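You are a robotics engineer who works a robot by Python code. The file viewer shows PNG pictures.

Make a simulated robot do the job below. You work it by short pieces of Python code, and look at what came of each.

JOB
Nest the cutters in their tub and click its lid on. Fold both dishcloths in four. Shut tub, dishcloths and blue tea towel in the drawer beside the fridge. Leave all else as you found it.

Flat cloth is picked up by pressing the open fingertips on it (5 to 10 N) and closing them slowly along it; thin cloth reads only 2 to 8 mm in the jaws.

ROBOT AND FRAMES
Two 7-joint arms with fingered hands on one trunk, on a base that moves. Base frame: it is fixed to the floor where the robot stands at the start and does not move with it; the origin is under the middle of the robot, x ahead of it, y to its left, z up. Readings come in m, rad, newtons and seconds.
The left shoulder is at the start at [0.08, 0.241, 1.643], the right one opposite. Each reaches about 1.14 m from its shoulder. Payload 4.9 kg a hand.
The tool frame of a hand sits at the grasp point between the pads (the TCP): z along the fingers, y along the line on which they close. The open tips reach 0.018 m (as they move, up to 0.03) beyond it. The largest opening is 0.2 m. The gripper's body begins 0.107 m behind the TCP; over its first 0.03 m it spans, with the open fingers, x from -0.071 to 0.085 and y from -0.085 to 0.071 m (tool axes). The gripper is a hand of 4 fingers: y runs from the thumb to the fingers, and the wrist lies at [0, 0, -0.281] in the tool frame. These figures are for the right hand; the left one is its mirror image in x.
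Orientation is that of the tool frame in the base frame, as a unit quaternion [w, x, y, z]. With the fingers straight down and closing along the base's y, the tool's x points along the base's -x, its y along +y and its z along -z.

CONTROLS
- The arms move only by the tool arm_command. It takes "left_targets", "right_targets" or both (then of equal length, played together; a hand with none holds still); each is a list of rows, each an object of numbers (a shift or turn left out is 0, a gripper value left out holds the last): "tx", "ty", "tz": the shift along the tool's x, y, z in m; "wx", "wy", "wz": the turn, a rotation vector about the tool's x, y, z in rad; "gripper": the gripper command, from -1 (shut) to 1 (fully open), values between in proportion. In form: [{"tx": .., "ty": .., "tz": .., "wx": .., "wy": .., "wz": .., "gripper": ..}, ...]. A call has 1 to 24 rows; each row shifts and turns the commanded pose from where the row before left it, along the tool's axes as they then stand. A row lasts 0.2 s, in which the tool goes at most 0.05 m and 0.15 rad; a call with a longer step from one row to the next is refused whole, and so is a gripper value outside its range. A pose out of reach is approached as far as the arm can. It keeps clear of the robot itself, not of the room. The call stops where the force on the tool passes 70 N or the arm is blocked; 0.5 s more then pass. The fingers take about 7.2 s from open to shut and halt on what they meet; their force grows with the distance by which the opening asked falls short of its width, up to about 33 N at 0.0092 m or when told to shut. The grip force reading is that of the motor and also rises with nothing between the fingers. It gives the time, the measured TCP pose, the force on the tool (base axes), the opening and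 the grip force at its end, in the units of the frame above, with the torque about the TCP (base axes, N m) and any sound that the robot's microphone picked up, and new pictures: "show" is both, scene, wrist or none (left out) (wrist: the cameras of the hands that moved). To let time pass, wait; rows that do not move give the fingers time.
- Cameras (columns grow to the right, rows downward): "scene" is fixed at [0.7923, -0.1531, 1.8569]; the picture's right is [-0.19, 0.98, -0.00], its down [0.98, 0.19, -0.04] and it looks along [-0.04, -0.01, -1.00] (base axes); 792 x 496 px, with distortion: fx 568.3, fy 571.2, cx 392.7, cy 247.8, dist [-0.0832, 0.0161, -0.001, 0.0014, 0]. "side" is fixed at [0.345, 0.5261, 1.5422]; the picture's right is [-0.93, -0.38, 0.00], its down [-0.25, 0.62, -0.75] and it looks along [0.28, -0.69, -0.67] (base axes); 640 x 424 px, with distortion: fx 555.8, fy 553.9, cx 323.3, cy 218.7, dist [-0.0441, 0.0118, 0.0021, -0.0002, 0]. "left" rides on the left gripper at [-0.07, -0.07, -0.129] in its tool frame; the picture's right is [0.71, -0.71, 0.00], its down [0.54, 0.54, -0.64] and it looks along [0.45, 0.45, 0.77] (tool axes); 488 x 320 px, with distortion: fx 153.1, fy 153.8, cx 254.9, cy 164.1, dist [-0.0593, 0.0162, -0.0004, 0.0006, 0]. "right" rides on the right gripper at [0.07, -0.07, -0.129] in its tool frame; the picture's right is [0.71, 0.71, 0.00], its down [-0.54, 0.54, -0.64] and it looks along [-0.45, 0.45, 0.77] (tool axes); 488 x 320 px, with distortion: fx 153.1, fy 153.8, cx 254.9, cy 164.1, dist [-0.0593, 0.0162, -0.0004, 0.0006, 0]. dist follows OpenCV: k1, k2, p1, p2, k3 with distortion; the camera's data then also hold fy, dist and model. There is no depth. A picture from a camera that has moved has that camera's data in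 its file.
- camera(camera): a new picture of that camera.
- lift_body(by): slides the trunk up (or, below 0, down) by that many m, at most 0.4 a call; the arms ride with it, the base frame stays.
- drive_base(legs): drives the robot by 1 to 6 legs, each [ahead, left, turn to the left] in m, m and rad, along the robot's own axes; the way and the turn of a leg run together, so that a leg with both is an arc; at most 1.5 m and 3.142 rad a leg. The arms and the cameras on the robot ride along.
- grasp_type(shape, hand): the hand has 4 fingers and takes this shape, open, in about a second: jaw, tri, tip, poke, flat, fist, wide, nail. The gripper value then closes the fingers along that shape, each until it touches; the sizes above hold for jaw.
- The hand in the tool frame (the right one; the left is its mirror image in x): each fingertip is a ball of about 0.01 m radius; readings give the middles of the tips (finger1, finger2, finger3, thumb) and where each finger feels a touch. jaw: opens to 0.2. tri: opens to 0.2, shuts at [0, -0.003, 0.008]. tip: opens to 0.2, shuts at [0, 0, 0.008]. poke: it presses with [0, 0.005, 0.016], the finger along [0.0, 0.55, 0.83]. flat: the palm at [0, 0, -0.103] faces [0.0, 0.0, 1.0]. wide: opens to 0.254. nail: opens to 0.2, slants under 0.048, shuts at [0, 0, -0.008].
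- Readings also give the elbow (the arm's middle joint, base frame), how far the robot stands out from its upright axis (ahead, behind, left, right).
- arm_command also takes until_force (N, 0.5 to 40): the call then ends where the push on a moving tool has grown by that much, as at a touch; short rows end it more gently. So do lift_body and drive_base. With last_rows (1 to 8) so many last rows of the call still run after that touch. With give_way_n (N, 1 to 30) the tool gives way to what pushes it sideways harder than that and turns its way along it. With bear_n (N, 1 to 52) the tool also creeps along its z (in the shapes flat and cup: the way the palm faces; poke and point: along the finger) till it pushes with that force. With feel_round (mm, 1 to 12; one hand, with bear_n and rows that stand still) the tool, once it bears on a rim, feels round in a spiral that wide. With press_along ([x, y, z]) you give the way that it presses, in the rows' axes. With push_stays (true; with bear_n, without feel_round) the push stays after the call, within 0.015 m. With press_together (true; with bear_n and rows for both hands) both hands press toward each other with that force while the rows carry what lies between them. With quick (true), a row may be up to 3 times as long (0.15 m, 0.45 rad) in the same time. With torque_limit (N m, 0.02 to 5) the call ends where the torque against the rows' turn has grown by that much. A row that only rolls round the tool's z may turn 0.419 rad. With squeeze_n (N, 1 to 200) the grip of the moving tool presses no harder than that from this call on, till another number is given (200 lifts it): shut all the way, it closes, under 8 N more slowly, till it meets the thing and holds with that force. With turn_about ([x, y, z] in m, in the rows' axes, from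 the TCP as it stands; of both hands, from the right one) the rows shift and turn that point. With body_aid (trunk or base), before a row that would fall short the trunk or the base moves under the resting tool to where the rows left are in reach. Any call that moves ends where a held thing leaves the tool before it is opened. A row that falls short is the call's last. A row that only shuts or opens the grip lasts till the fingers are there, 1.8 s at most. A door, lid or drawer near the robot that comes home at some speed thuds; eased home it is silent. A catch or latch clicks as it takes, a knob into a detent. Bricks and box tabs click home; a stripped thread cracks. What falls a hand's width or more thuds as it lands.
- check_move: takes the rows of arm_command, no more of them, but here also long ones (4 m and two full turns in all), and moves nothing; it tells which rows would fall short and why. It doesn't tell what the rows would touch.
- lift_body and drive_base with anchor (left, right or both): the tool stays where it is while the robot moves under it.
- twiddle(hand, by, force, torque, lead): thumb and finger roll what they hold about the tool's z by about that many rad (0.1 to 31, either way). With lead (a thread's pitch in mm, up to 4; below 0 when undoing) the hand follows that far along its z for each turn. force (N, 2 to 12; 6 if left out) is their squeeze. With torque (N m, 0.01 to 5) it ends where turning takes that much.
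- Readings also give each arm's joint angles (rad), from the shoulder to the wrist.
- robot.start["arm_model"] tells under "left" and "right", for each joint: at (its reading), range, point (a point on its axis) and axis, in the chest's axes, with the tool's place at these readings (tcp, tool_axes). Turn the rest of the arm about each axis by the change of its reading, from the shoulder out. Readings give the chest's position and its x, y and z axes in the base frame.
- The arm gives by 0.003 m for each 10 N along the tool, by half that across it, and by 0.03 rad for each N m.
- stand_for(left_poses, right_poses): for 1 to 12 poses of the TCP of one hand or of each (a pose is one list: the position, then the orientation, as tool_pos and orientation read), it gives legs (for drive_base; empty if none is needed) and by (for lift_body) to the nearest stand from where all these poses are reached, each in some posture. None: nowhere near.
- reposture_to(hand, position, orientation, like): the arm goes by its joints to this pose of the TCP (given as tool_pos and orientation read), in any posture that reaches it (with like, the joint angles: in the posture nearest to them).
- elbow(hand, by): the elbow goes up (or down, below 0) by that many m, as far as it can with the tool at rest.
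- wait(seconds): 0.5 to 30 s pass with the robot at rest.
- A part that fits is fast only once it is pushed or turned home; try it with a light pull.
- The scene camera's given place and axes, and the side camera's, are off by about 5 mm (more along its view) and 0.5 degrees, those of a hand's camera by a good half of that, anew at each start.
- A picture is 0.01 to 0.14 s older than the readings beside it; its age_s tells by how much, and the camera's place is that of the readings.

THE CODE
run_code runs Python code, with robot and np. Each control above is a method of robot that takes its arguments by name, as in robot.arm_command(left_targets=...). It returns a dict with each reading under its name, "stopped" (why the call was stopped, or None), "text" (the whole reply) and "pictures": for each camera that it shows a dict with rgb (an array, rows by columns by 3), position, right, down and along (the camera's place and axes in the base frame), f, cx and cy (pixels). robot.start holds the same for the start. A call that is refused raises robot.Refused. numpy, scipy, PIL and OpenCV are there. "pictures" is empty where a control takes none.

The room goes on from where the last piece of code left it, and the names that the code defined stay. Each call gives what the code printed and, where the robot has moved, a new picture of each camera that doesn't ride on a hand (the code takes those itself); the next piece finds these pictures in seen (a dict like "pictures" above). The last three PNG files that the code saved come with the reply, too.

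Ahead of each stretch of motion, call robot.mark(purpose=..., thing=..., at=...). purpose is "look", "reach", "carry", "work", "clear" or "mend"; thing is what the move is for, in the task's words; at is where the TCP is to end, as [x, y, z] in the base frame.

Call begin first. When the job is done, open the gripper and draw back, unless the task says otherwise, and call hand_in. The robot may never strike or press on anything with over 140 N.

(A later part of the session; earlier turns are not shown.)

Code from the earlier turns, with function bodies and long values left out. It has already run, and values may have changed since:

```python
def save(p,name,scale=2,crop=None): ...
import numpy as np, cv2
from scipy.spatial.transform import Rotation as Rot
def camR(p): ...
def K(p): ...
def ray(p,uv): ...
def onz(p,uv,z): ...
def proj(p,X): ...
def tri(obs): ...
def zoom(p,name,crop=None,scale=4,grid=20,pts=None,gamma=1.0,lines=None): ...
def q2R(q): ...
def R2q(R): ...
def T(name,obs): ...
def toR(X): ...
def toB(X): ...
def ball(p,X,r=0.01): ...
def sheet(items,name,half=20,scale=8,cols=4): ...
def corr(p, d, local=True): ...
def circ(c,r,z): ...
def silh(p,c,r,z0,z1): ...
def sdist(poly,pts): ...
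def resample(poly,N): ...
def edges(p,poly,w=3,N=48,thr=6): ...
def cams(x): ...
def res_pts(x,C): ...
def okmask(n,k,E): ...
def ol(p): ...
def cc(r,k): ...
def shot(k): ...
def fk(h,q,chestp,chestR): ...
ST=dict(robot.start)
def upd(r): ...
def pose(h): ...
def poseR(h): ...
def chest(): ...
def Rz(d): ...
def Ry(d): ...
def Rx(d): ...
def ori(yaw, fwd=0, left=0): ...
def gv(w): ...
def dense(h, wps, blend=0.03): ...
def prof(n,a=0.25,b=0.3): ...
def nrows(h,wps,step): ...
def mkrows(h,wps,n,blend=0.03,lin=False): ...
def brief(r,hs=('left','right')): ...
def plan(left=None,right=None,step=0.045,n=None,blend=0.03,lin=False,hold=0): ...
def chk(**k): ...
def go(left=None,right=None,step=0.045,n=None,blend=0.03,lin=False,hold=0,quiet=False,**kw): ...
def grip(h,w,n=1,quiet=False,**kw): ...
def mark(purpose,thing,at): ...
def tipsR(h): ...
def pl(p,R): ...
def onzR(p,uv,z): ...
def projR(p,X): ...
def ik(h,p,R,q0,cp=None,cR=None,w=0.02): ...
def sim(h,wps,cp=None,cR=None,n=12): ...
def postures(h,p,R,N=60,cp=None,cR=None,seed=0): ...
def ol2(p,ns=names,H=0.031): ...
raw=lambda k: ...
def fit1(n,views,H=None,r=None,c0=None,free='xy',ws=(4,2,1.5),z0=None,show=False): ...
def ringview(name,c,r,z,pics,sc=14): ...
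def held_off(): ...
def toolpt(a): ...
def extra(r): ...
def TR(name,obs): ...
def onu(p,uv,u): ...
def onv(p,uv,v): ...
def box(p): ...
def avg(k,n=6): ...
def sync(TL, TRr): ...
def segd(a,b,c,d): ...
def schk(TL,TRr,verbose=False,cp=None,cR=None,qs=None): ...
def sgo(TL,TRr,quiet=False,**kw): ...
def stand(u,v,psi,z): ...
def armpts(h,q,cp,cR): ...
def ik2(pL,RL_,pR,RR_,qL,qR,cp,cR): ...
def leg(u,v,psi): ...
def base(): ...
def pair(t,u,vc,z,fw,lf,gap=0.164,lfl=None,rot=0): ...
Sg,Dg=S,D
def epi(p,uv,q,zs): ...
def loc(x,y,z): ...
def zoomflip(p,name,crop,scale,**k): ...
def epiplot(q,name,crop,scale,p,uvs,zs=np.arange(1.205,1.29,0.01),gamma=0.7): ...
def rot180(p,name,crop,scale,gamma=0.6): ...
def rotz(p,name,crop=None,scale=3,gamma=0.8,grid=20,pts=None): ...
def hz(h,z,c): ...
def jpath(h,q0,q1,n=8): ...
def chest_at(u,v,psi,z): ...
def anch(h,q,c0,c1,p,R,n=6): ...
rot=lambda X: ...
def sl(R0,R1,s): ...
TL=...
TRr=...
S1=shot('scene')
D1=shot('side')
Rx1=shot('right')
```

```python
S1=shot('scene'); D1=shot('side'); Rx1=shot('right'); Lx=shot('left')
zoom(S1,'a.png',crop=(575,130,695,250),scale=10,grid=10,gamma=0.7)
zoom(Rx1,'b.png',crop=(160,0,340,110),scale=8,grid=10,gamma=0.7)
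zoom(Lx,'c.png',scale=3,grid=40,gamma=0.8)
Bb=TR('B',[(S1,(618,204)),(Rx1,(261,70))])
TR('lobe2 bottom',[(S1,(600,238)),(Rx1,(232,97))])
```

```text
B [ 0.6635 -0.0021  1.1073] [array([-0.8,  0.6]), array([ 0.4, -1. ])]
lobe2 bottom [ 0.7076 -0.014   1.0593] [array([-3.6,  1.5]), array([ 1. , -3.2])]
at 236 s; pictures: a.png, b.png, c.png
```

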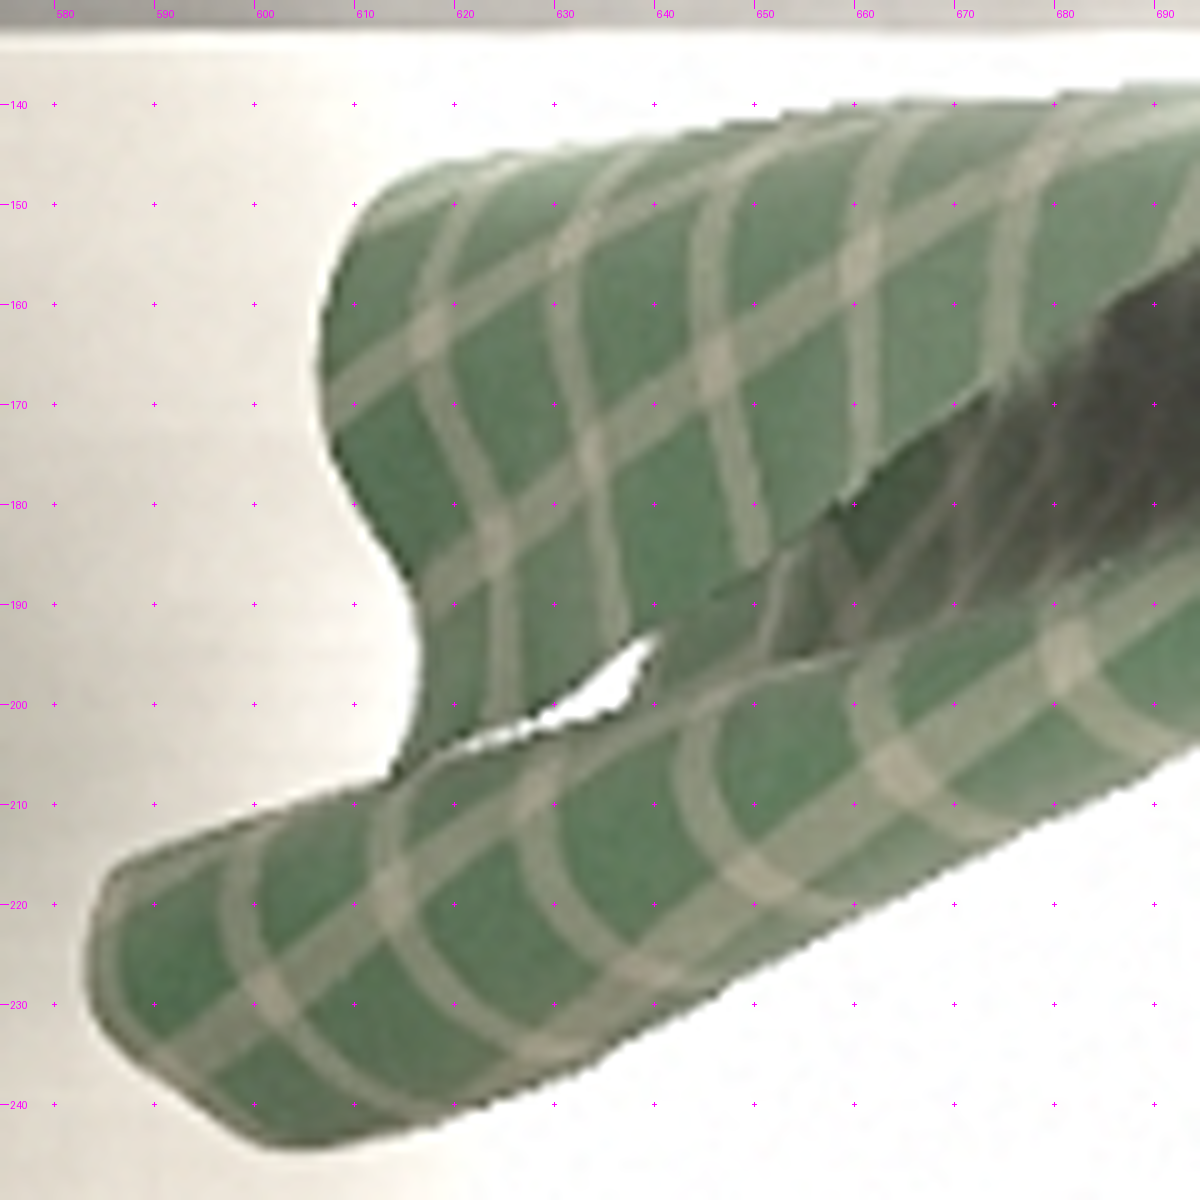

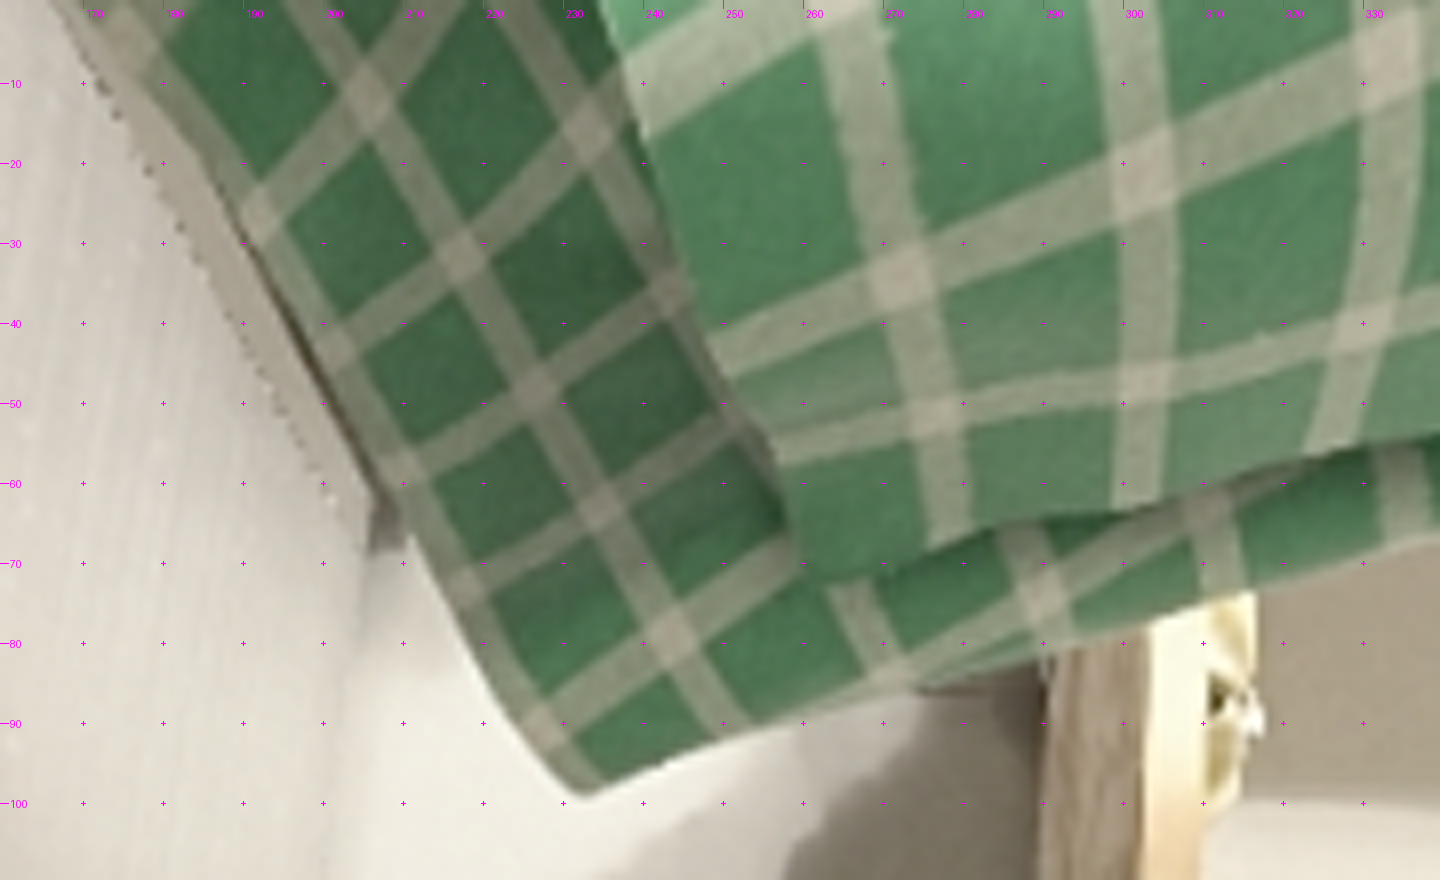

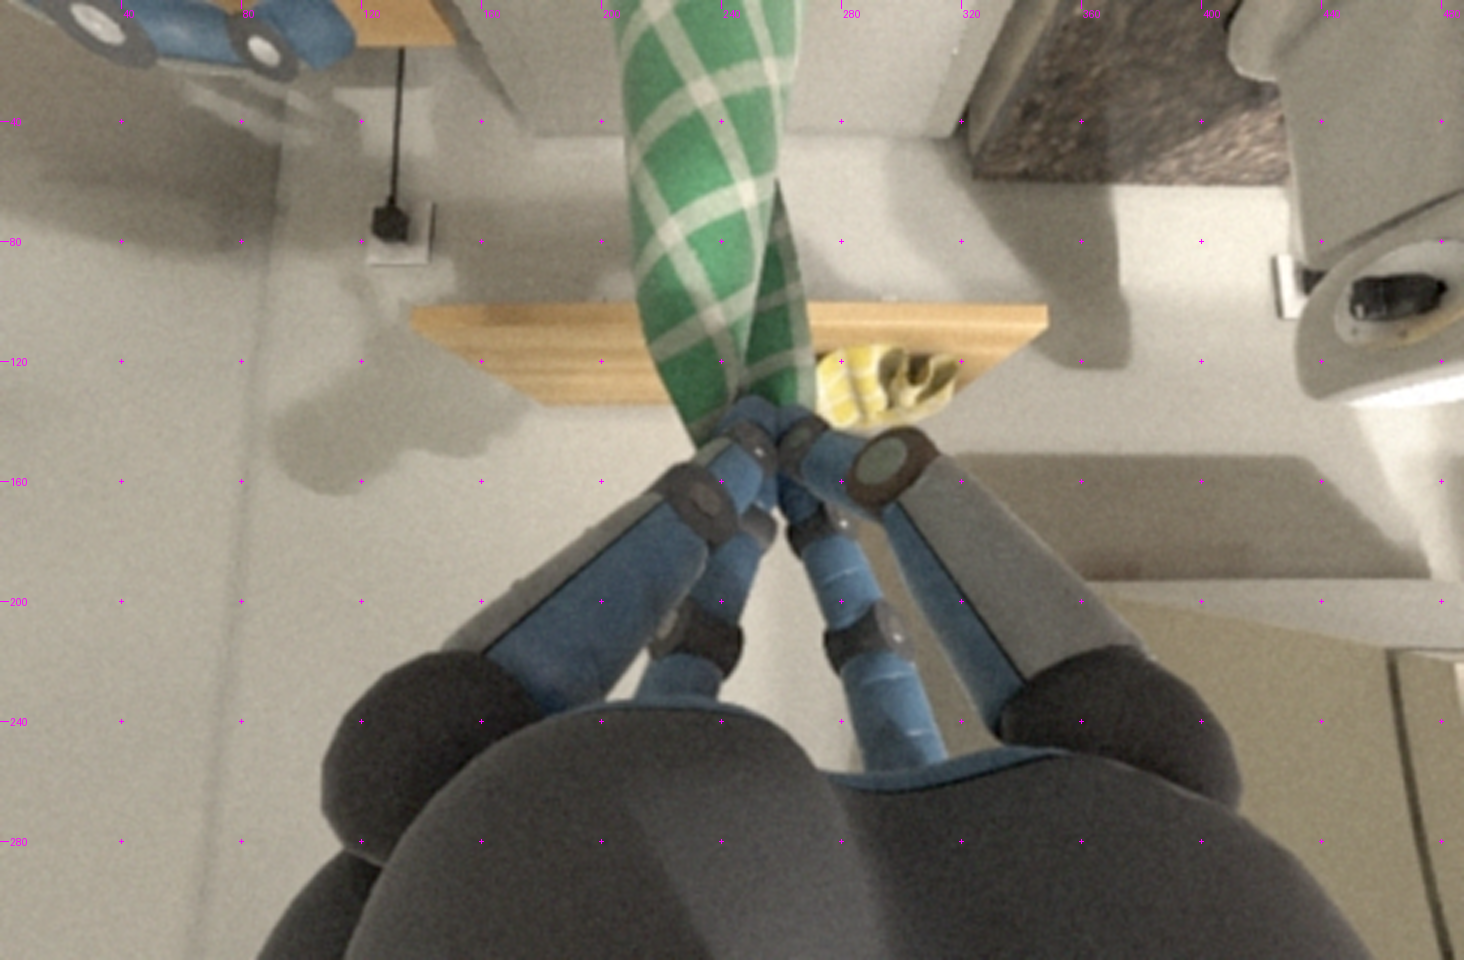

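```python
for w,s in [((276,51),(624,183.5)),((302,47),(634,175)),((329,41),(646,166)),((273,34),(617,163)),((302,21),(631,153)),((257,56),(616,190)),((279,68),(625,201))]:
    TR('flap',[(S1,s),(Rx1,w)])
for w in [(244,79),(289,73),(228,90),(234,63),(226,48),(217,31)]:
    print(w,[tuple(np.round(projR(S1,onv(Rx1,w,v))).astype(int)) for v in (-0.02,0,0.02,0.04,0.06,0.08)],onv(Rx1,w,0).round(3),onv(Rx1,w,0.04).round(3))
zoom(D1,'b.png',crop=(110,50,340,380),scale=4,grid=20,gamma=0.8,pts=[projR(D1,Bb)])
print([ (onzR(D1,(185,271),z).round(3)) for z in (1.03,1.05,1.07,1.09)])
```

```text
flap [0.6375 0.0012 1.1253] [array([ 0.5, -0.4]), array([-0.3,  0.7])]
flap [0.6314 0.0018 1.1549] [array([ 0.2, -0.2]), array([-0.2,  0.4])]
flap [0.6253 0.0046 1.1831] [array([ 0.1, -0.1]), array([-0.1,  0.1])]
flap [ 0.6095 -0.0055  1.1208] [array([ 0.6, -0.6]), array([-0.5,  1.2])]
flap [0.602  0.0017 1.1482] [array([ 0.4, -0.4]), array([-0.4,  0.9])]
flap [ 0.643  -0.0008  1.1022] [array([ 0.3, -0.3]), array([-0.2,  0.5])]
flap [ 0.6616 -0.0013  1.1313] [array([-0.1,  0.1]), array([ 0. , -0.1])]
(244, 79) [(np.int64(598), np.int64(204)), (np.int64(611), np.int64(225)), (np.int64(624), np.int64(246)), (np.int64(637), np.int64(266)), (np.int64(649), np.int64(287)), (np.int64(661), np.int64(307))] [0.689 0.    1.079] [0.746 0.04  1.068]
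(289, 73) [(np.int64(614), np.int64(188)), (np.int64(631), np.int64(209)), (np.int64(648), np.int64(229)), (np.int64(664), np.int64(250)), (np.int64(681), np.int64(271)), (np.int64(698), np.int64(293))] [0.673 0.    1.146] [0.726 0.04  1.152]
(228, 90) [(np.int64(591), np.int64(225)), (np.int64(603), np.int64(248)), (np.int64(614), np.int64(271)), (np.int64(625), np.int64(293)), (np.int64(636), np.int64(315)), (np.int64(646), np.int64(336))] [0.72  0.    1.046] [0.785 0.04  1.026]
(234, 63) [(np.int64(596), np.int64(184)), (np.int64(608), np.int64(202)), (np.int64(621), np.int64(219)), (np.int64(633), np.int64(237)), (np.int64(645), np.int64(254)), (np.int64(656), np.int64(271))] [0.655 0.    1.071] [0.704 0.04  1.056]
(226, 48) [(np.int64(594), np.int64(169)), (np.int64(607), np.int64(185)), (np.int64(619), np.int64(200)), (np.int64(631), np.int64(216)), (np.int64(642), np.int64(231)), (np.int64(654), np.int64(245))] [0.631 0.    1.066] [0.673 0.04  1.051]
(217, 31) [(np.int64(593), np.int64(156)), (np.int64(605), np.int64(170)), (np.int64(617), np.int64(184)), (np.int64(629), np.int64(197)), (np.int64(640), np.int64(210)), (np.int64(651), np.int64(223))] [0.609 0.    1.062] [0.646 0.04  1.045]
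[array([0.696, 0.026, 1.03 ]), array([0.686, 0.042, 1.05 ]), array([0.676, 0.059, 1.07 ]), array([0.666, 0.075, 1.09 ])]
at 236 s; pictures: b.png
```

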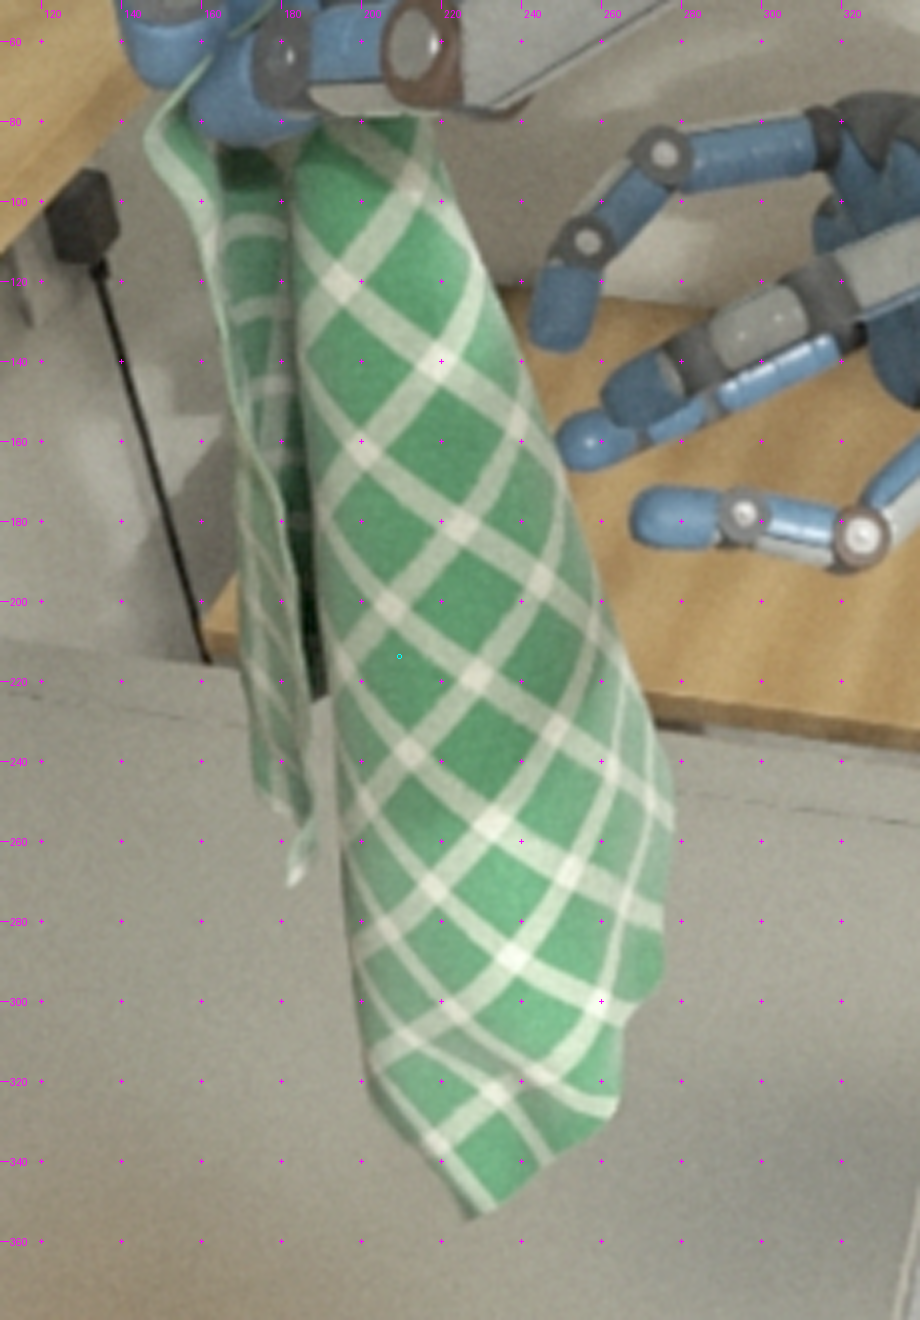

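```python
psi=-45
l0,RL0=poseR('left'); lt=l0+0.01*RL0[:,2]
pL3=np.array([0.65,0.04,1.39]); RL3=Rz(psi)@RL0; lt3=pL3+0.01*RL3[:,2]
mv=lambda X: lt3+Rz(psi)@(np.array(X)-lt)
Pc=mv([0.647,0.0,1.121]); zh=Rz(psi)@np.array([0,np.cos(np.radians(40)),np.sin(np.radians(40))]); slot=Rz(psi)@np.array([-1.,0,0]); uph=np.cross(zh,slot)
print(Pc,zh,slot,uph)
def frame(z,s):
    z=np.array(z,float); z/=np.linalg.norm(z); s=np.array(s,float); s-=z*(s@z); s/=np.linalg.norm(s); return np.array([s,np.cross(z,s),z]).T
F0=frame(zh,slot); F1=frame([0.55,0.75,-0.35],[0,0,-1]); F2=frame([0.3,0.6,-0.74],[1,0,0])
for name,c in (('left',slot),('top',uph),('right',-slot),('bottom',-uph)):
    R0_=hz('right',zh,c); K=F0.T@R0_
    W=[(Pc-[0,0,0.05],R0_),(np.array([0.58,-0.11,1.16]),F1@K),(np.array([0.53,-0.11,0.88]),F2@K)]
    q=np.array(ST['right_joint angles']); p,R=poseR('right'); print(name)
    for p1,R1 in W:
        em=0
        for s in np.linspace(0,1,13)[1:]:
            q,e,el=ik('right',p+(p1-p)*s,sl(R,R1,s),q); em=max(em,e)
        print('  ',q.round(2),round(em,3),el.round(2),'rot',round(np.degrees(Rot.from_matrix(R.T@R1).magnitude()))); p,R=p1,R1
```

```text
[ 0.6115 -0.008   1.1705] [0.5417 0.5417 0.6428] [-0.7071  0.7071  0.    ] [-0.4545 -0.4545  0.766 ]
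left
   [-0.65  0.73  1.93  0.73  1.19 -1.86 -1.59] 0.0 [ 0.2  -0.07  1.25] rot 46
   [-0.93  0.47  1.51  1.81  0.75 -1.72 -2.15] 0.0 [ 0.1  -0.07  1.19] rot 104
   [ 0.61  1.31 -2.57  1.39  1.06  0.18 -2.47] 0.295 [ 0.3  -0.44  1.44] rot 118
top
   [-0.58  0.82  2.17  0.73  0.89 -1.96 -0.08] 0.0 [ 0.22 -0.07  1.27] rot 98
   [-0.93  0.63  1.64  1.81  0.6  -1.82 -0.71] 0.0 [ 0.13 -0.03  1.23] rot 104
   [-0.73  0.22  1.05  1.39  0.55 -1.41 -2.64] 0.0 [ 0.05 -0.16  1.16] rot 118
right
   [-0.56  0.84  2.21  0.73  0.83 -1.97  1.47] 0.0 [ 0.23 -0.07  1.27] rot 180
   [-0.93  0.63  1.64  1.81  0.6  -1.82  0.86] 0.0 [ 0.13 -0.03  1.23] rot 104
   [-0.73  0.22  1.05  1.39  0.55 -1.41 -1.07] 0.0 [ 0.05 -0.16  1.16] rot 118
bottom
   [-0.82  0.6   1.69  0.9   1.57 -1.68 -3.  ] 0.207 [ 0.14 -0.06  1.22] rot 99
   [ 1.24  1.06 -1.94  1.85  1.57 -0.25 -3.  ] 0.622 [ 0.1  -0.56  1.36] rot 104
   [ 0.73  1.22 -2.42  1.39 -0.15  0.1  -3.  ] 0.001 [ 0.26 -0.47  1.41] rot 118
at 236 s; pictures: none, as the robot has not moved
```

```python
psi=-50
pL3=np.array([0.645,0.04,1.39]); RL3=Rz(psi)@RL0; lt3=pL3+0.01*RL3[:,2]
Pc=mv([0.647,0.0,1.121]); pa=np.radians(36); zh=Rz(psi)@np.array([0,np.cos(pa),np.sin(pa)]); slot=Rz(psi)@np.array([-1.,0,0]); uph=np.cross(zh,slot)
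nrm=Rz(psi)@np.array([0,1.,0])
RB=hz('right',zh,uph); pre=Pc-0.008*zh-0.04*nrm-[0,0,0.045]; print(Pc,pre)
r0,RR0=poseR('right')
TL=[(12,pL3,RL3,None),(14,pL3,RL3,None)]
TRr=[(7,np.array([0.585,-0.10,1.11]),sl(RR0,RB,.5),0.04),(14,pre,RB,0.035)]
q=schk(TL,TRr,verbose=2)
```

```text
[ 0.6025 -0.0045  1.1705] [ 0.5669 -0.0344  1.1208]
left 14 max step 0.007 0.11
right 14 max step 0.013 0.16
min hand gap 0.346
['every row is in reach']
2  [0.64 0.06 1.34] [ 0.5  1.1 -1.3  2.   0.5 -1.7  0.3] 0.00 el [0.31 0.43 1.39] | [ 0.62 -0.13  1.11] [-0.8  0.7  1.8  1.5  0.8 -1.7 -0.9] 0.00 el [ 0.17 -0.03  1.25] | 0.40
4  [0.64 0.06 1.35] [ 0.6  1.1 -1.3  2.   0.6 -1.5  0.1] 0.00 el [0.3  0.46 1.39] | [ 0.61 -0.12  1.11] [-0.8  0.7  1.9  1.4  0.8 -1.8 -0.8] 0.00 el [ 0.18 -0.04  1.25] | 0.41
6  [0.64 0.05 1.37] [ 0.6  1.1 -1.3  2.   0.7 -1.4 -0.1] 0.00 el [0.29 0.48 1.4 ] | [ 0.59 -0.11  1.11] [-0.7  0.8  2.   1.3  0.8 -1.9 -0.6] 0.00 el [ 0.19 -0.05  1.26] | 0.44
8  [0.64 0.05 1.38] [ 0.7  1.1 -1.2  2.   0.9 -1.3 -0.3] 0.00 el [0.29 0.49 1.41] | [ 0.58 -0.09  1.11] [-0.7  0.8  2.1  1.2  0.9 -2.  -0.4] 0.00 el [ 0.2  -0.04  1.26] | 0.46
10  [0.64 0.04 1.39] [ 0.7  1.1 -1.2  1.9  1.1 -1.3 -0.5] 0.00 el [0.29 0.5  1.42] | [ 0.57 -0.07  1.11] [-0.7  0.8  2.2  1.2  0.9 -2.  -0.2] 0.00 el [ 0.2  -0.03  1.27] | 0.48
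12  [0.64 0.04 1.39] [ 0.7  1.2 -1.2  1.9  1.1 -1.2 -0.6] 0.00 el [0.29 0.5  1.42] | [ 0.57 -0.04  1.12] [-0.8  0.8  2.2  1.1  1.  -2.  -0. ] 0.00 el [ 0.2  -0.02  1.27] | 0.48
14  [0.64 0.04 1.39] [ 0.7  1.2 -1.2  1.9  1.1 -1.2 -0.6] 0.00 el [0.29 0.5  1.42] | [ 0.57 -0.03  1.12] [-0.8  0.9  2.3  1.1  1.  -2.   0. ] 0.00 el [ 0.19 -0.01  1.28] | 0.47
at 236 s; pictures: scene, side
```

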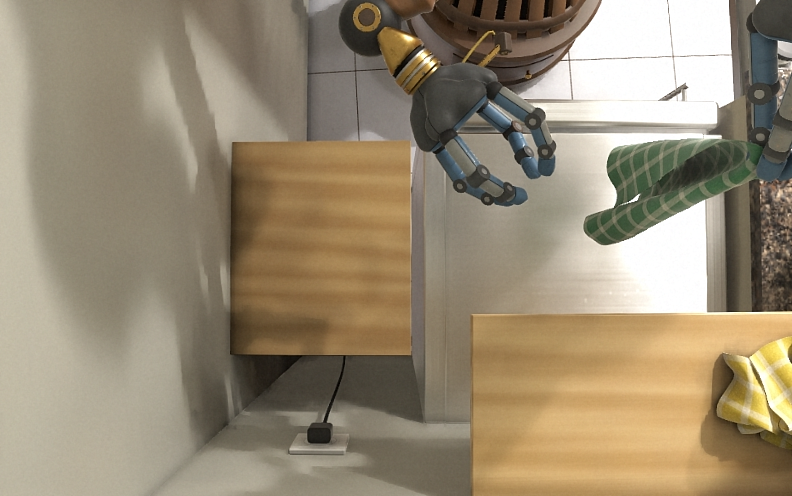

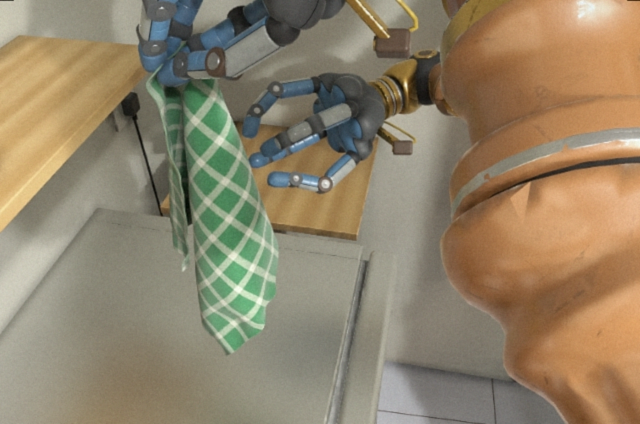

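```python
mark('reach','green dishcloth',list(pre))
r=upd(robot.elbow(hand='right',by=-0.11)); brief(r,['right']); print(ST['right_joint angles'])
TL=[(13,pL3,RL3,None),(16,pL3,RL3,None)]
TRr=[(8,np.array([0.585,-0.10,1.11]),sl(RR0,RB,.5),0.04),(16,pre,RB,0.035)]
q=schk(TL,TRr,verbose=4)
```

```text
t=238.4 stopped: None {}
  right pos [ 0.6292 -0.1305  1.1099] F [-1.4 -1.   1.9] w 0.049 gf 0.1 elb [ 0.032 -0.201  1.151] {}
[-0.511, 0.134, 0.826, 1.555, 1.326, -1.121, -0.653]
left 16 max step 0.006 0.102
right 16 max step 0.012 0.139
min hand gap 0.347
['every row is in reach']
4  [0.64 0.06 1.35] [ 0.6  1.1 -1.3  2.   0.5 -1.6  0.2] 0.00 el [0.3  0.45 1.39] | [ 0.61 -0.12  1.11] [-0.5  0.2  0.9  1.4  1.5 -1.2 -0.5] 0.00 el [ 0.04 -0.2   1.15] | 0.59
8  [0.64 0.05 1.37] [ 0.7  1.1 -1.2  2.   0.8 -1.3 -0.3] 0.00 el [0.29 0.49 1.41] | [ 0.58 -0.1   1.11] [-0.5  0.2  0.9  1.3  1.8 -1.3 -0.3] 0.00 el [ 0.04 -0.19  1.15] | 0.68
12  [0.64 0.04 1.39] [ 0.7  1.2 -1.2  1.9  1.1 -1.2 -0.6] 0.00 el [0.29 0.5  1.42] | [ 0.57 -0.06  1.12] [-0.7  0.1  0.9  1.1  2.2 -1.3 -0.2] 0.00 el [ 0.03 -0.18  1.15] | 0.72
16  [0.64 0.04 1.39] [ 0.7  1.2 -1.2  1.9  1.1 -1.2 -0.6] 0.00 el [0.29 0.5  1.42] | [ 0.57 -0.03  1.12] [-0.8  0.1  0.9  1.1  2.4 -1.2 -0.1] 0.00 el [ 0.03 -0.17  1.15] | 0.71
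at 238 s; pictures: scene, side
```

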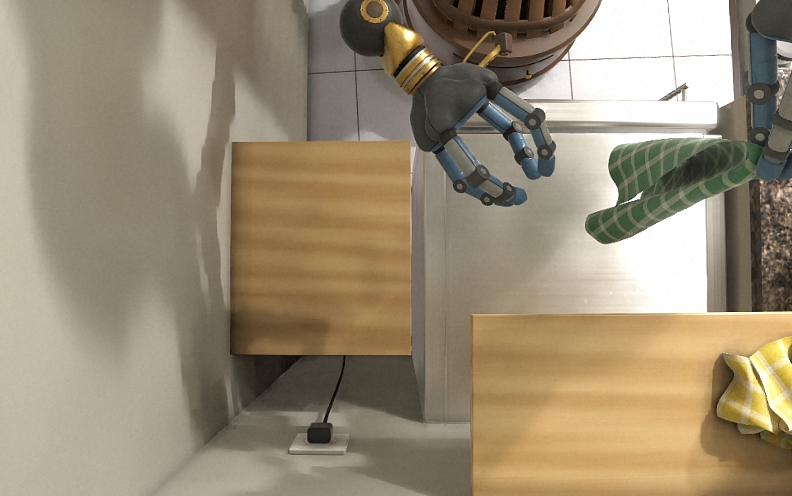

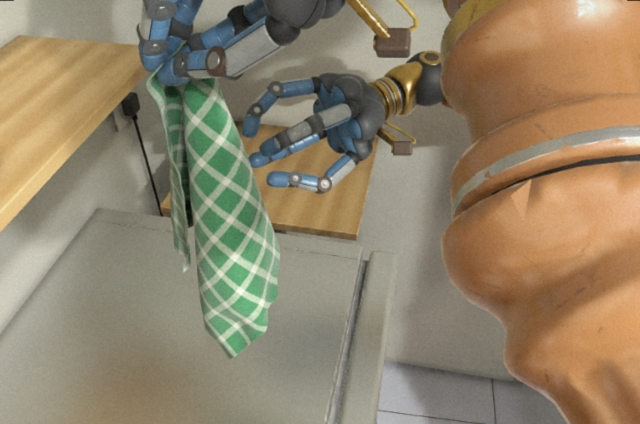

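```python
r=sgo(TL,TRr); print(ST['left_joint angles'],ST['right_joint angles'])
```

```text
t=242.1 stopped: None {}
  left pos [0.6456 0.0409 1.3894] F [ 2.4 -1.7 -0.2] w 0.0 gf 19.9 elb [0.287 0.5   1.422] {}
  right pos [ 0.5665 -0.0333  1.1201] F [-1.6 -0.3  2.5] w 0.0361 gf 0.1 elb [ 0.023 -0.181  1.15 ] {}
[0.695, 1.154, -1.206, 1.883, 1.127, -1.236, -0.618] [-0.766, 0.127, 0.817, 1.096, 2.442, -1.227, -0.082]
at 242 s; pictures: scene, side
```

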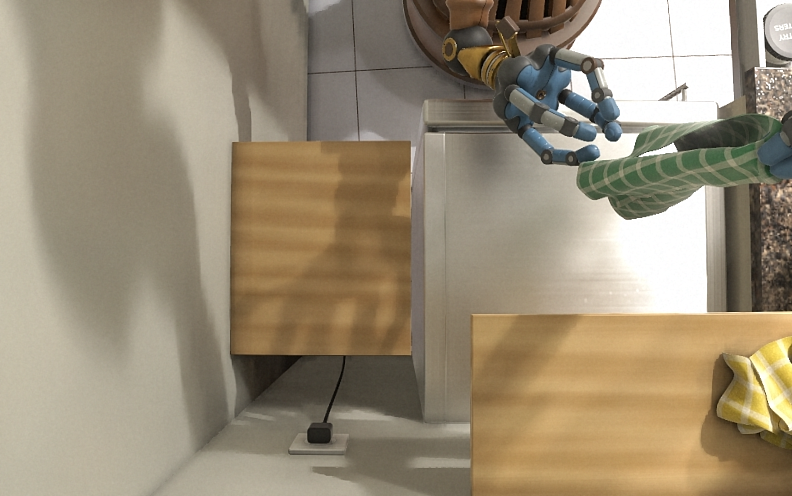

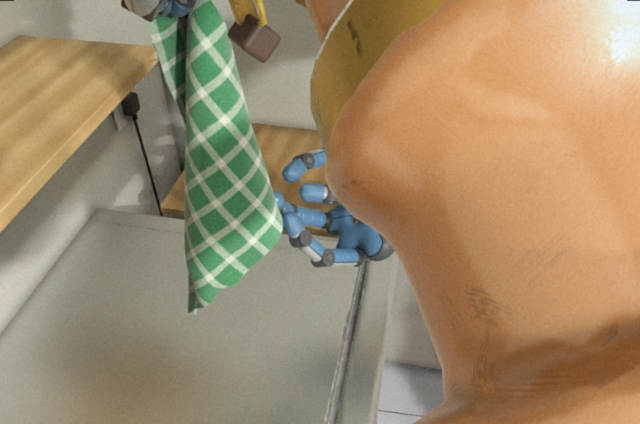

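```python
S1=shot('scene'); D1=shot('side'); Rx1=shot('right'); Bp=mv(Bb); print(Bp)
zoom(S1,'a.png',crop=(560,90,760,240),scale=7,grid=10,gamma=0.7,pts=[projR(S1,Bp)])
zoom(Rx1,'b.png',crop=(130,60,390,280),scale=5,grid=20,gamma=0.7,pts=[projR(Rx1,Bp)])
zoom(D1,'c.png',crop=(150,60,400,350),scale=4,grid=20,gamma=0.8,pts=[projR(D1,Bp)])
```

```text
[ 0.6115 -0.0184  1.1568]
Traceback (most recent call last):
  File "code120", line 2, in <module>
    zoom(S1,'a.png',crop=(560,90,760,240),scale=7,grid=10,gamma=0.7,pts=[projR(S1,Bp)])
                                                                         ~~~~~^^^^^^^
TypeError: 'numpy.ndarray' object is not callable
at 243 s; pictures: none, as the robot has not moved
```

```python
import dis
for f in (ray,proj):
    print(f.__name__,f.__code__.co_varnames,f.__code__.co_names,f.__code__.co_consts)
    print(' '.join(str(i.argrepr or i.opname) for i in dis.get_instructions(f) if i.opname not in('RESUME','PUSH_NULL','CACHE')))
print({k:v for k,v in S1.items() if k!='rgb'})
```

```text
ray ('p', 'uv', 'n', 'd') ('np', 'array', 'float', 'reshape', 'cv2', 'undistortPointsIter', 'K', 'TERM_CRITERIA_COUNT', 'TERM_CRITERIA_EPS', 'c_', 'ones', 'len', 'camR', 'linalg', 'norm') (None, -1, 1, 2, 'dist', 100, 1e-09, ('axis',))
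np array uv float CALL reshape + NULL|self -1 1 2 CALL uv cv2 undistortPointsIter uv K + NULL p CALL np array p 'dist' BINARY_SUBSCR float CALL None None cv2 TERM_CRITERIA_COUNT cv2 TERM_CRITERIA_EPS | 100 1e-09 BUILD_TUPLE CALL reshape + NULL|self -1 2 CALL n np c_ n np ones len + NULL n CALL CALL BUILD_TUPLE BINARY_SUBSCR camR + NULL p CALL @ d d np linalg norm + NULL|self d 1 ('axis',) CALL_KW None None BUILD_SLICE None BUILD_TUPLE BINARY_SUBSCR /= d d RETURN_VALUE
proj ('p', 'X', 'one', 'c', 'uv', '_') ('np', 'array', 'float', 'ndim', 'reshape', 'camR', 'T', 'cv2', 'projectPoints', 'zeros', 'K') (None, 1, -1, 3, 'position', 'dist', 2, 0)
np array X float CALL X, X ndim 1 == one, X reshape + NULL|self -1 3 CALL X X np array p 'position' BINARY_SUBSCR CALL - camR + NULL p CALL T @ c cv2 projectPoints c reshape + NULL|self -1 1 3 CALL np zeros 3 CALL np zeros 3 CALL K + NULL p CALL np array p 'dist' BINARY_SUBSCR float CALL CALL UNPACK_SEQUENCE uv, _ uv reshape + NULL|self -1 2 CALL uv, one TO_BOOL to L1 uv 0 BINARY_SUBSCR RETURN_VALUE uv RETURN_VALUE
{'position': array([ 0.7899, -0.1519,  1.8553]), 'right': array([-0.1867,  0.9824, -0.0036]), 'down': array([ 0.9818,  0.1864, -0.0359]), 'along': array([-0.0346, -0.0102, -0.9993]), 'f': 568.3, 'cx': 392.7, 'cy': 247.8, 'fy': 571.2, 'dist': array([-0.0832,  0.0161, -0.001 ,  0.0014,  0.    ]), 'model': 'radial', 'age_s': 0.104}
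at 243 s; pictures: none, as the robot has not moved
```

```python
def K(p): return np.array([[p['f'],0,p['cx']],[0,p.get('fy',p['f']),p['cy']],[0,0,1.]])
print(projR(Sg,[0.804,-0.191,1.223]))
S1=shot('scene'); D1=shot('side'); Rx1=shot('right')
zoom(S1,'a.png',crop=(560,90,760,240),scale=7,grid=10,gamma=0.7,pts=[projR(S1,Bp)])
zoom(Rx1,'b.png',crop=(130,60,390,280),scale=5,grid=20,gamma=0.7,pts=[projR(Rx1,Bp)])
zoom(D1,'c.png',crop=(150,60,400,350),scale=4,grid=20,gamma=0.8,pts=[projR(D1,Bp)])
```

```text
[492.2197 319.7289]
at 243 s; pictures: a.png, b.png, c.png
```

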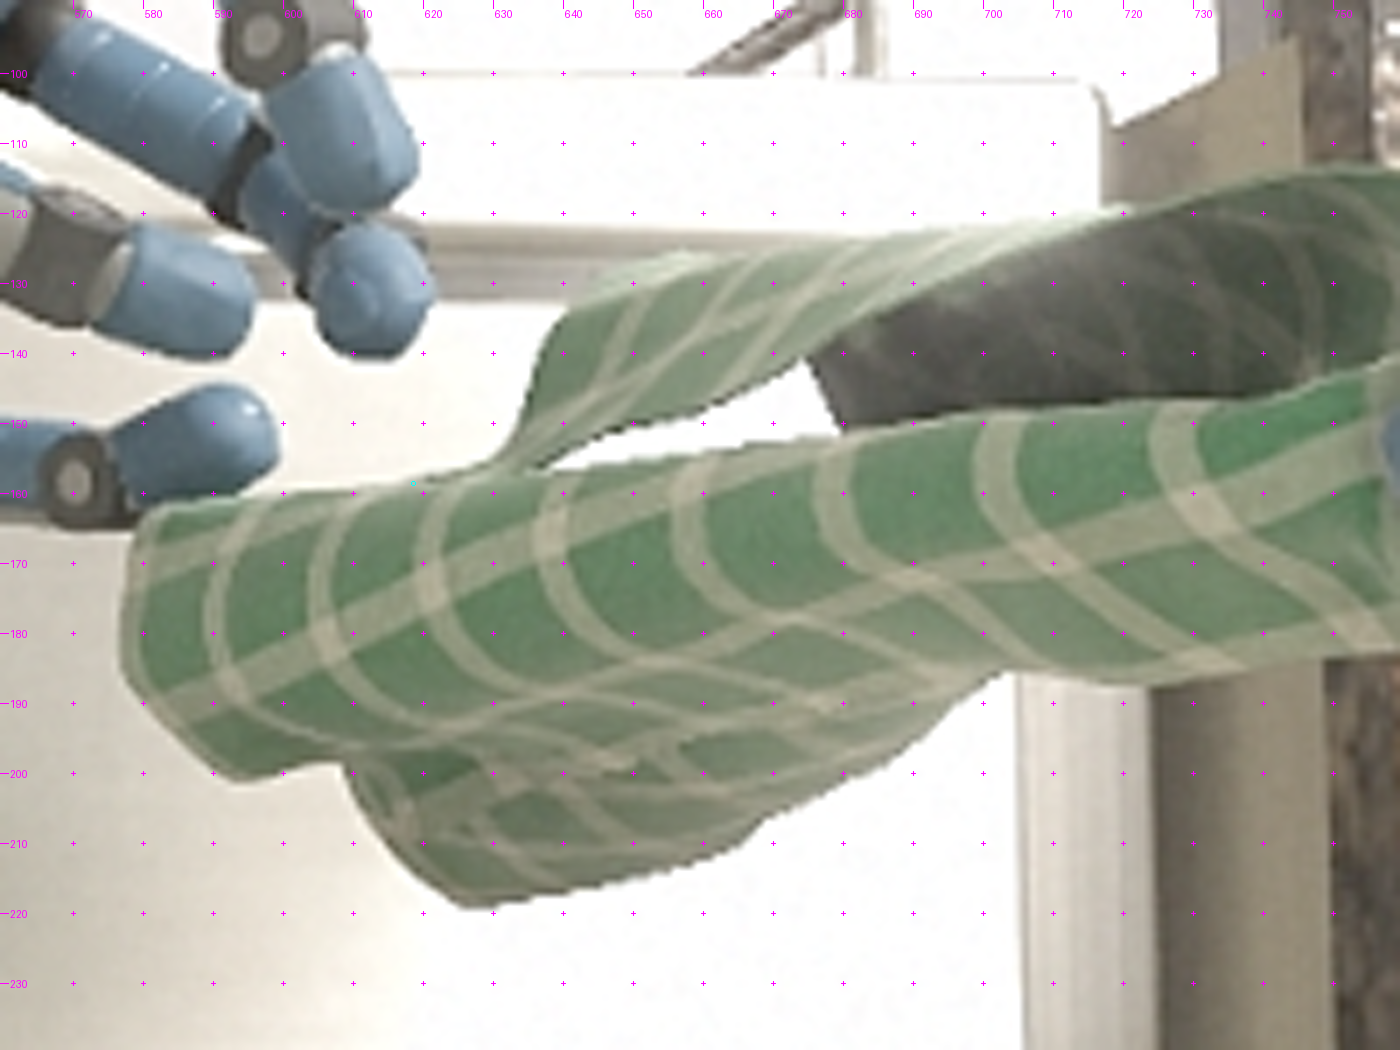

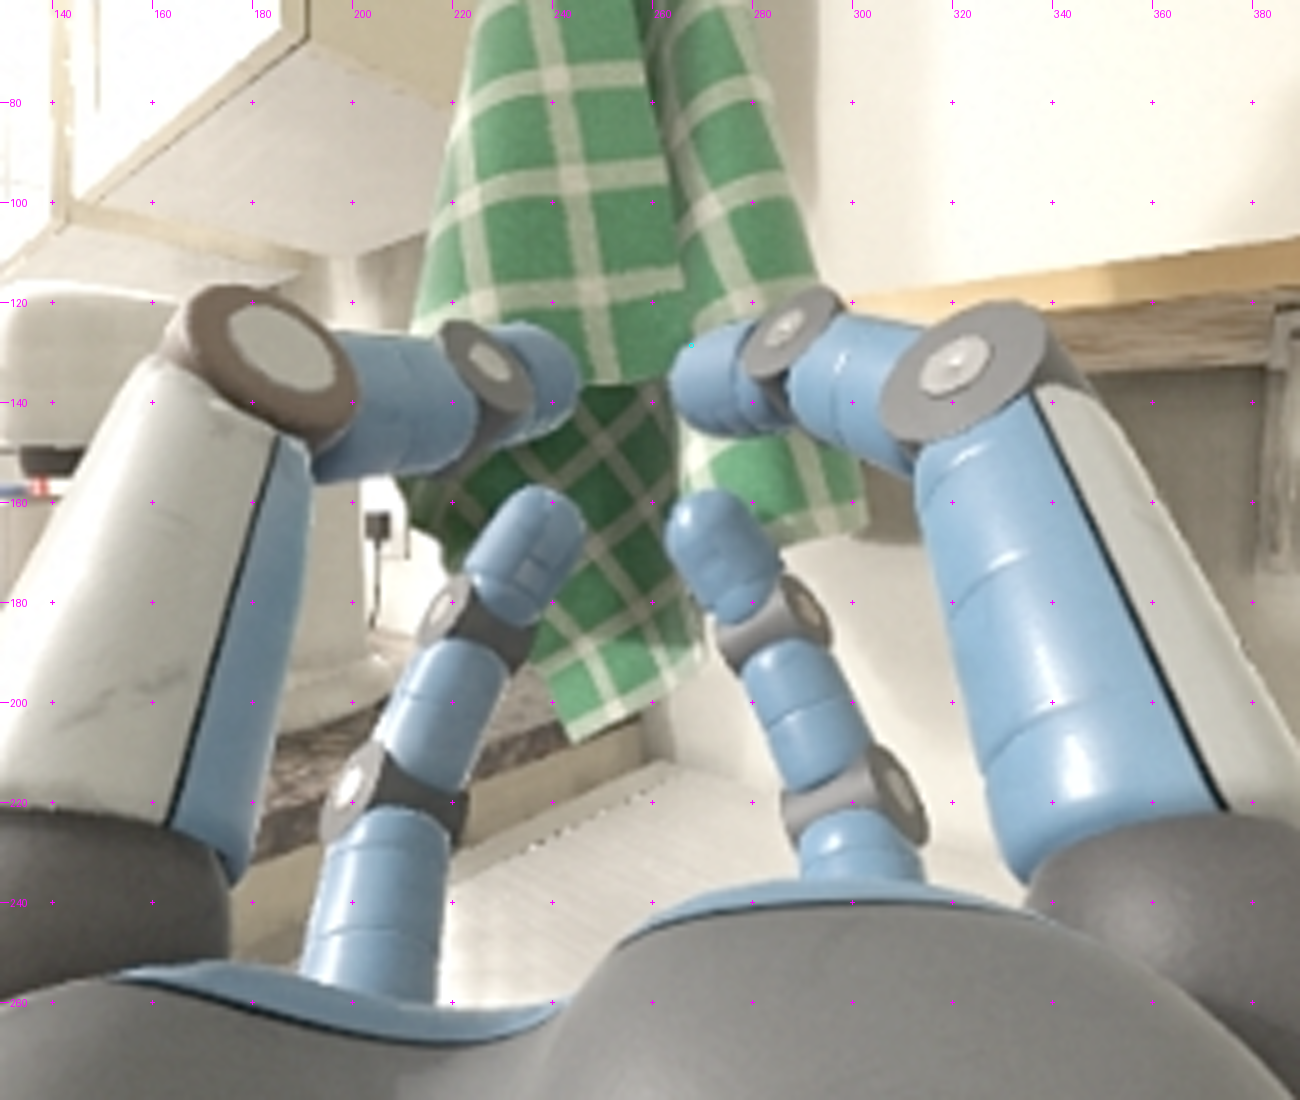

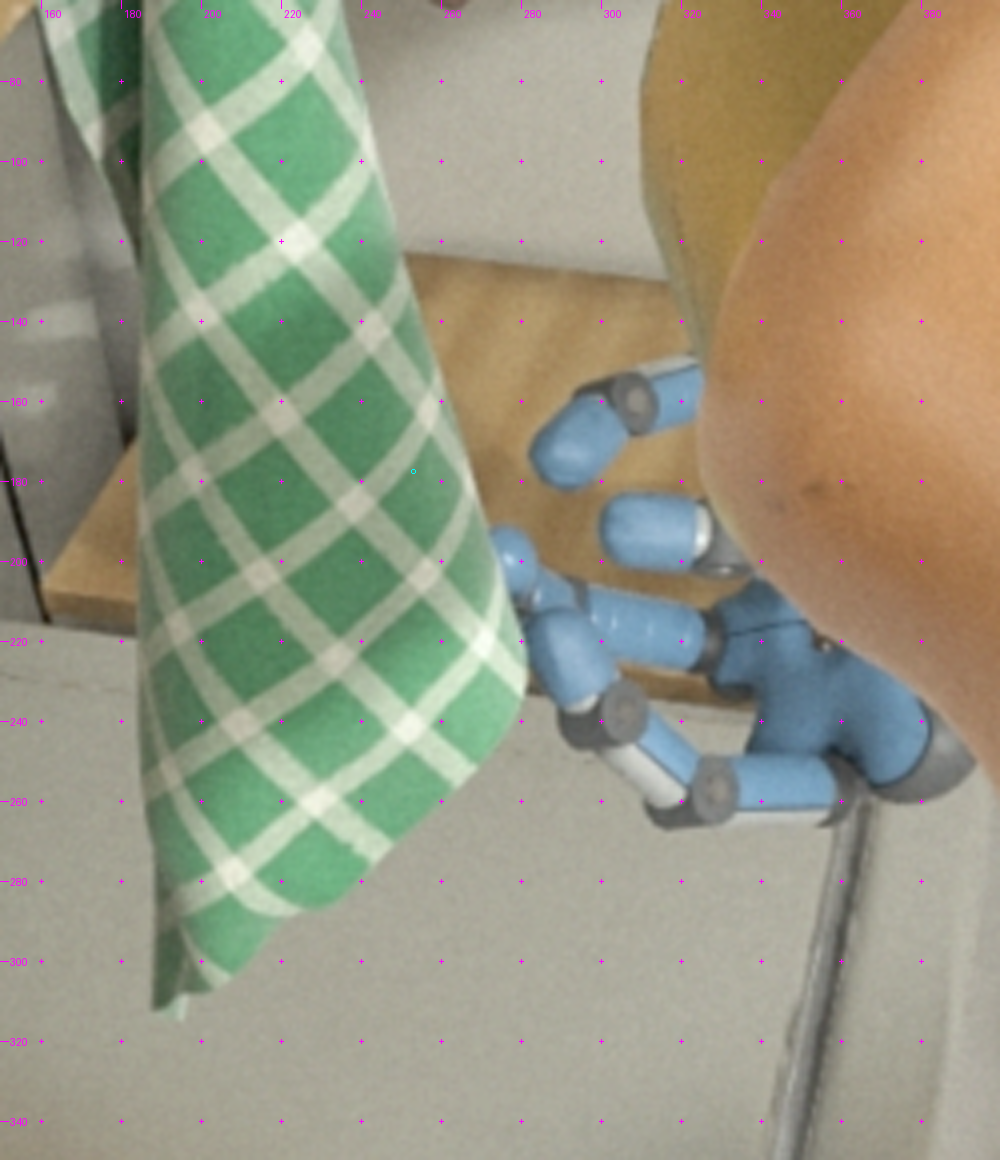

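```python
r=upd(robot.wait(seconds=1.0))
S1=shot('scene'); Rx1=shot('right')
for w in [(248,118),(244,96),(249,136),(266,114),(226,120),(268,135)]:
    ds=np.arange(0.17,0.23,0.01); d=toR(ray(Rx1,w)[0]); o=toR(Rx1['position'])
    print(w,[tuple(np.round(projR(S1,o+d*s)).astype(int).tolist()) for s in ds], (o+d*0.2).round(3))
print(projR(Rx1,Bp),projR(Rx1,mv([0.6375,0.0012,1.1253])),projR(S1,mv([0.6375,0.0012,1.1253])))
zoom(S1,'a.png',crop=(610,110,700,180),scale=15,grid=10,gamma=0.7,pts=[projR(S1,Bp),projR(S1,mv([0.6375,0.0012,1.1253]))])
zoom(Rx1,'b.png',crop=(200,70,310,180),scale=10,grid=10,gamma=0.7,pts=[projR(Rx1,Bp),projR(Rx1,mv([0.6375,0.0012,1.1253]))])
```

```text
(248, 118) [(615, 122), (621, 128), (627, 133), (633, 138), (639, 144), (646, 149)] [ 0.588 -0.004  1.169]
(244, 96) [(620, 112), (627, 117), (634, 121), (640, 126), (647, 131), (654, 136)] [ 0.58  -0.005  1.193]
(249, 136) [(611, 128), (616, 134), (622, 139), (627, 145), (633, 151), (639, 156)] [ 0.592 -0.002  1.147]
(266, 114) [(604, 130), (610, 136), (615, 142), (621, 148), (626, 154), (632, 160)] [ 0.602 -0.022  1.173]
(226, 120) [(627, 110), (633, 114), (640, 119), (647, 123), (654, 128), (661, 133)] [0.569 0.015 1.166]
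(268, 135) [(599, 138), (604, 144), (609, 150), (614, 157), (618, 163), (623, 169)] [ 0.607 -0.021  1.148]
[268.0487 128.6766] [248.4265 115.3338] [641.6133 144.3536]
at 244 s; pictures: scene, side, a.png, b.png
```

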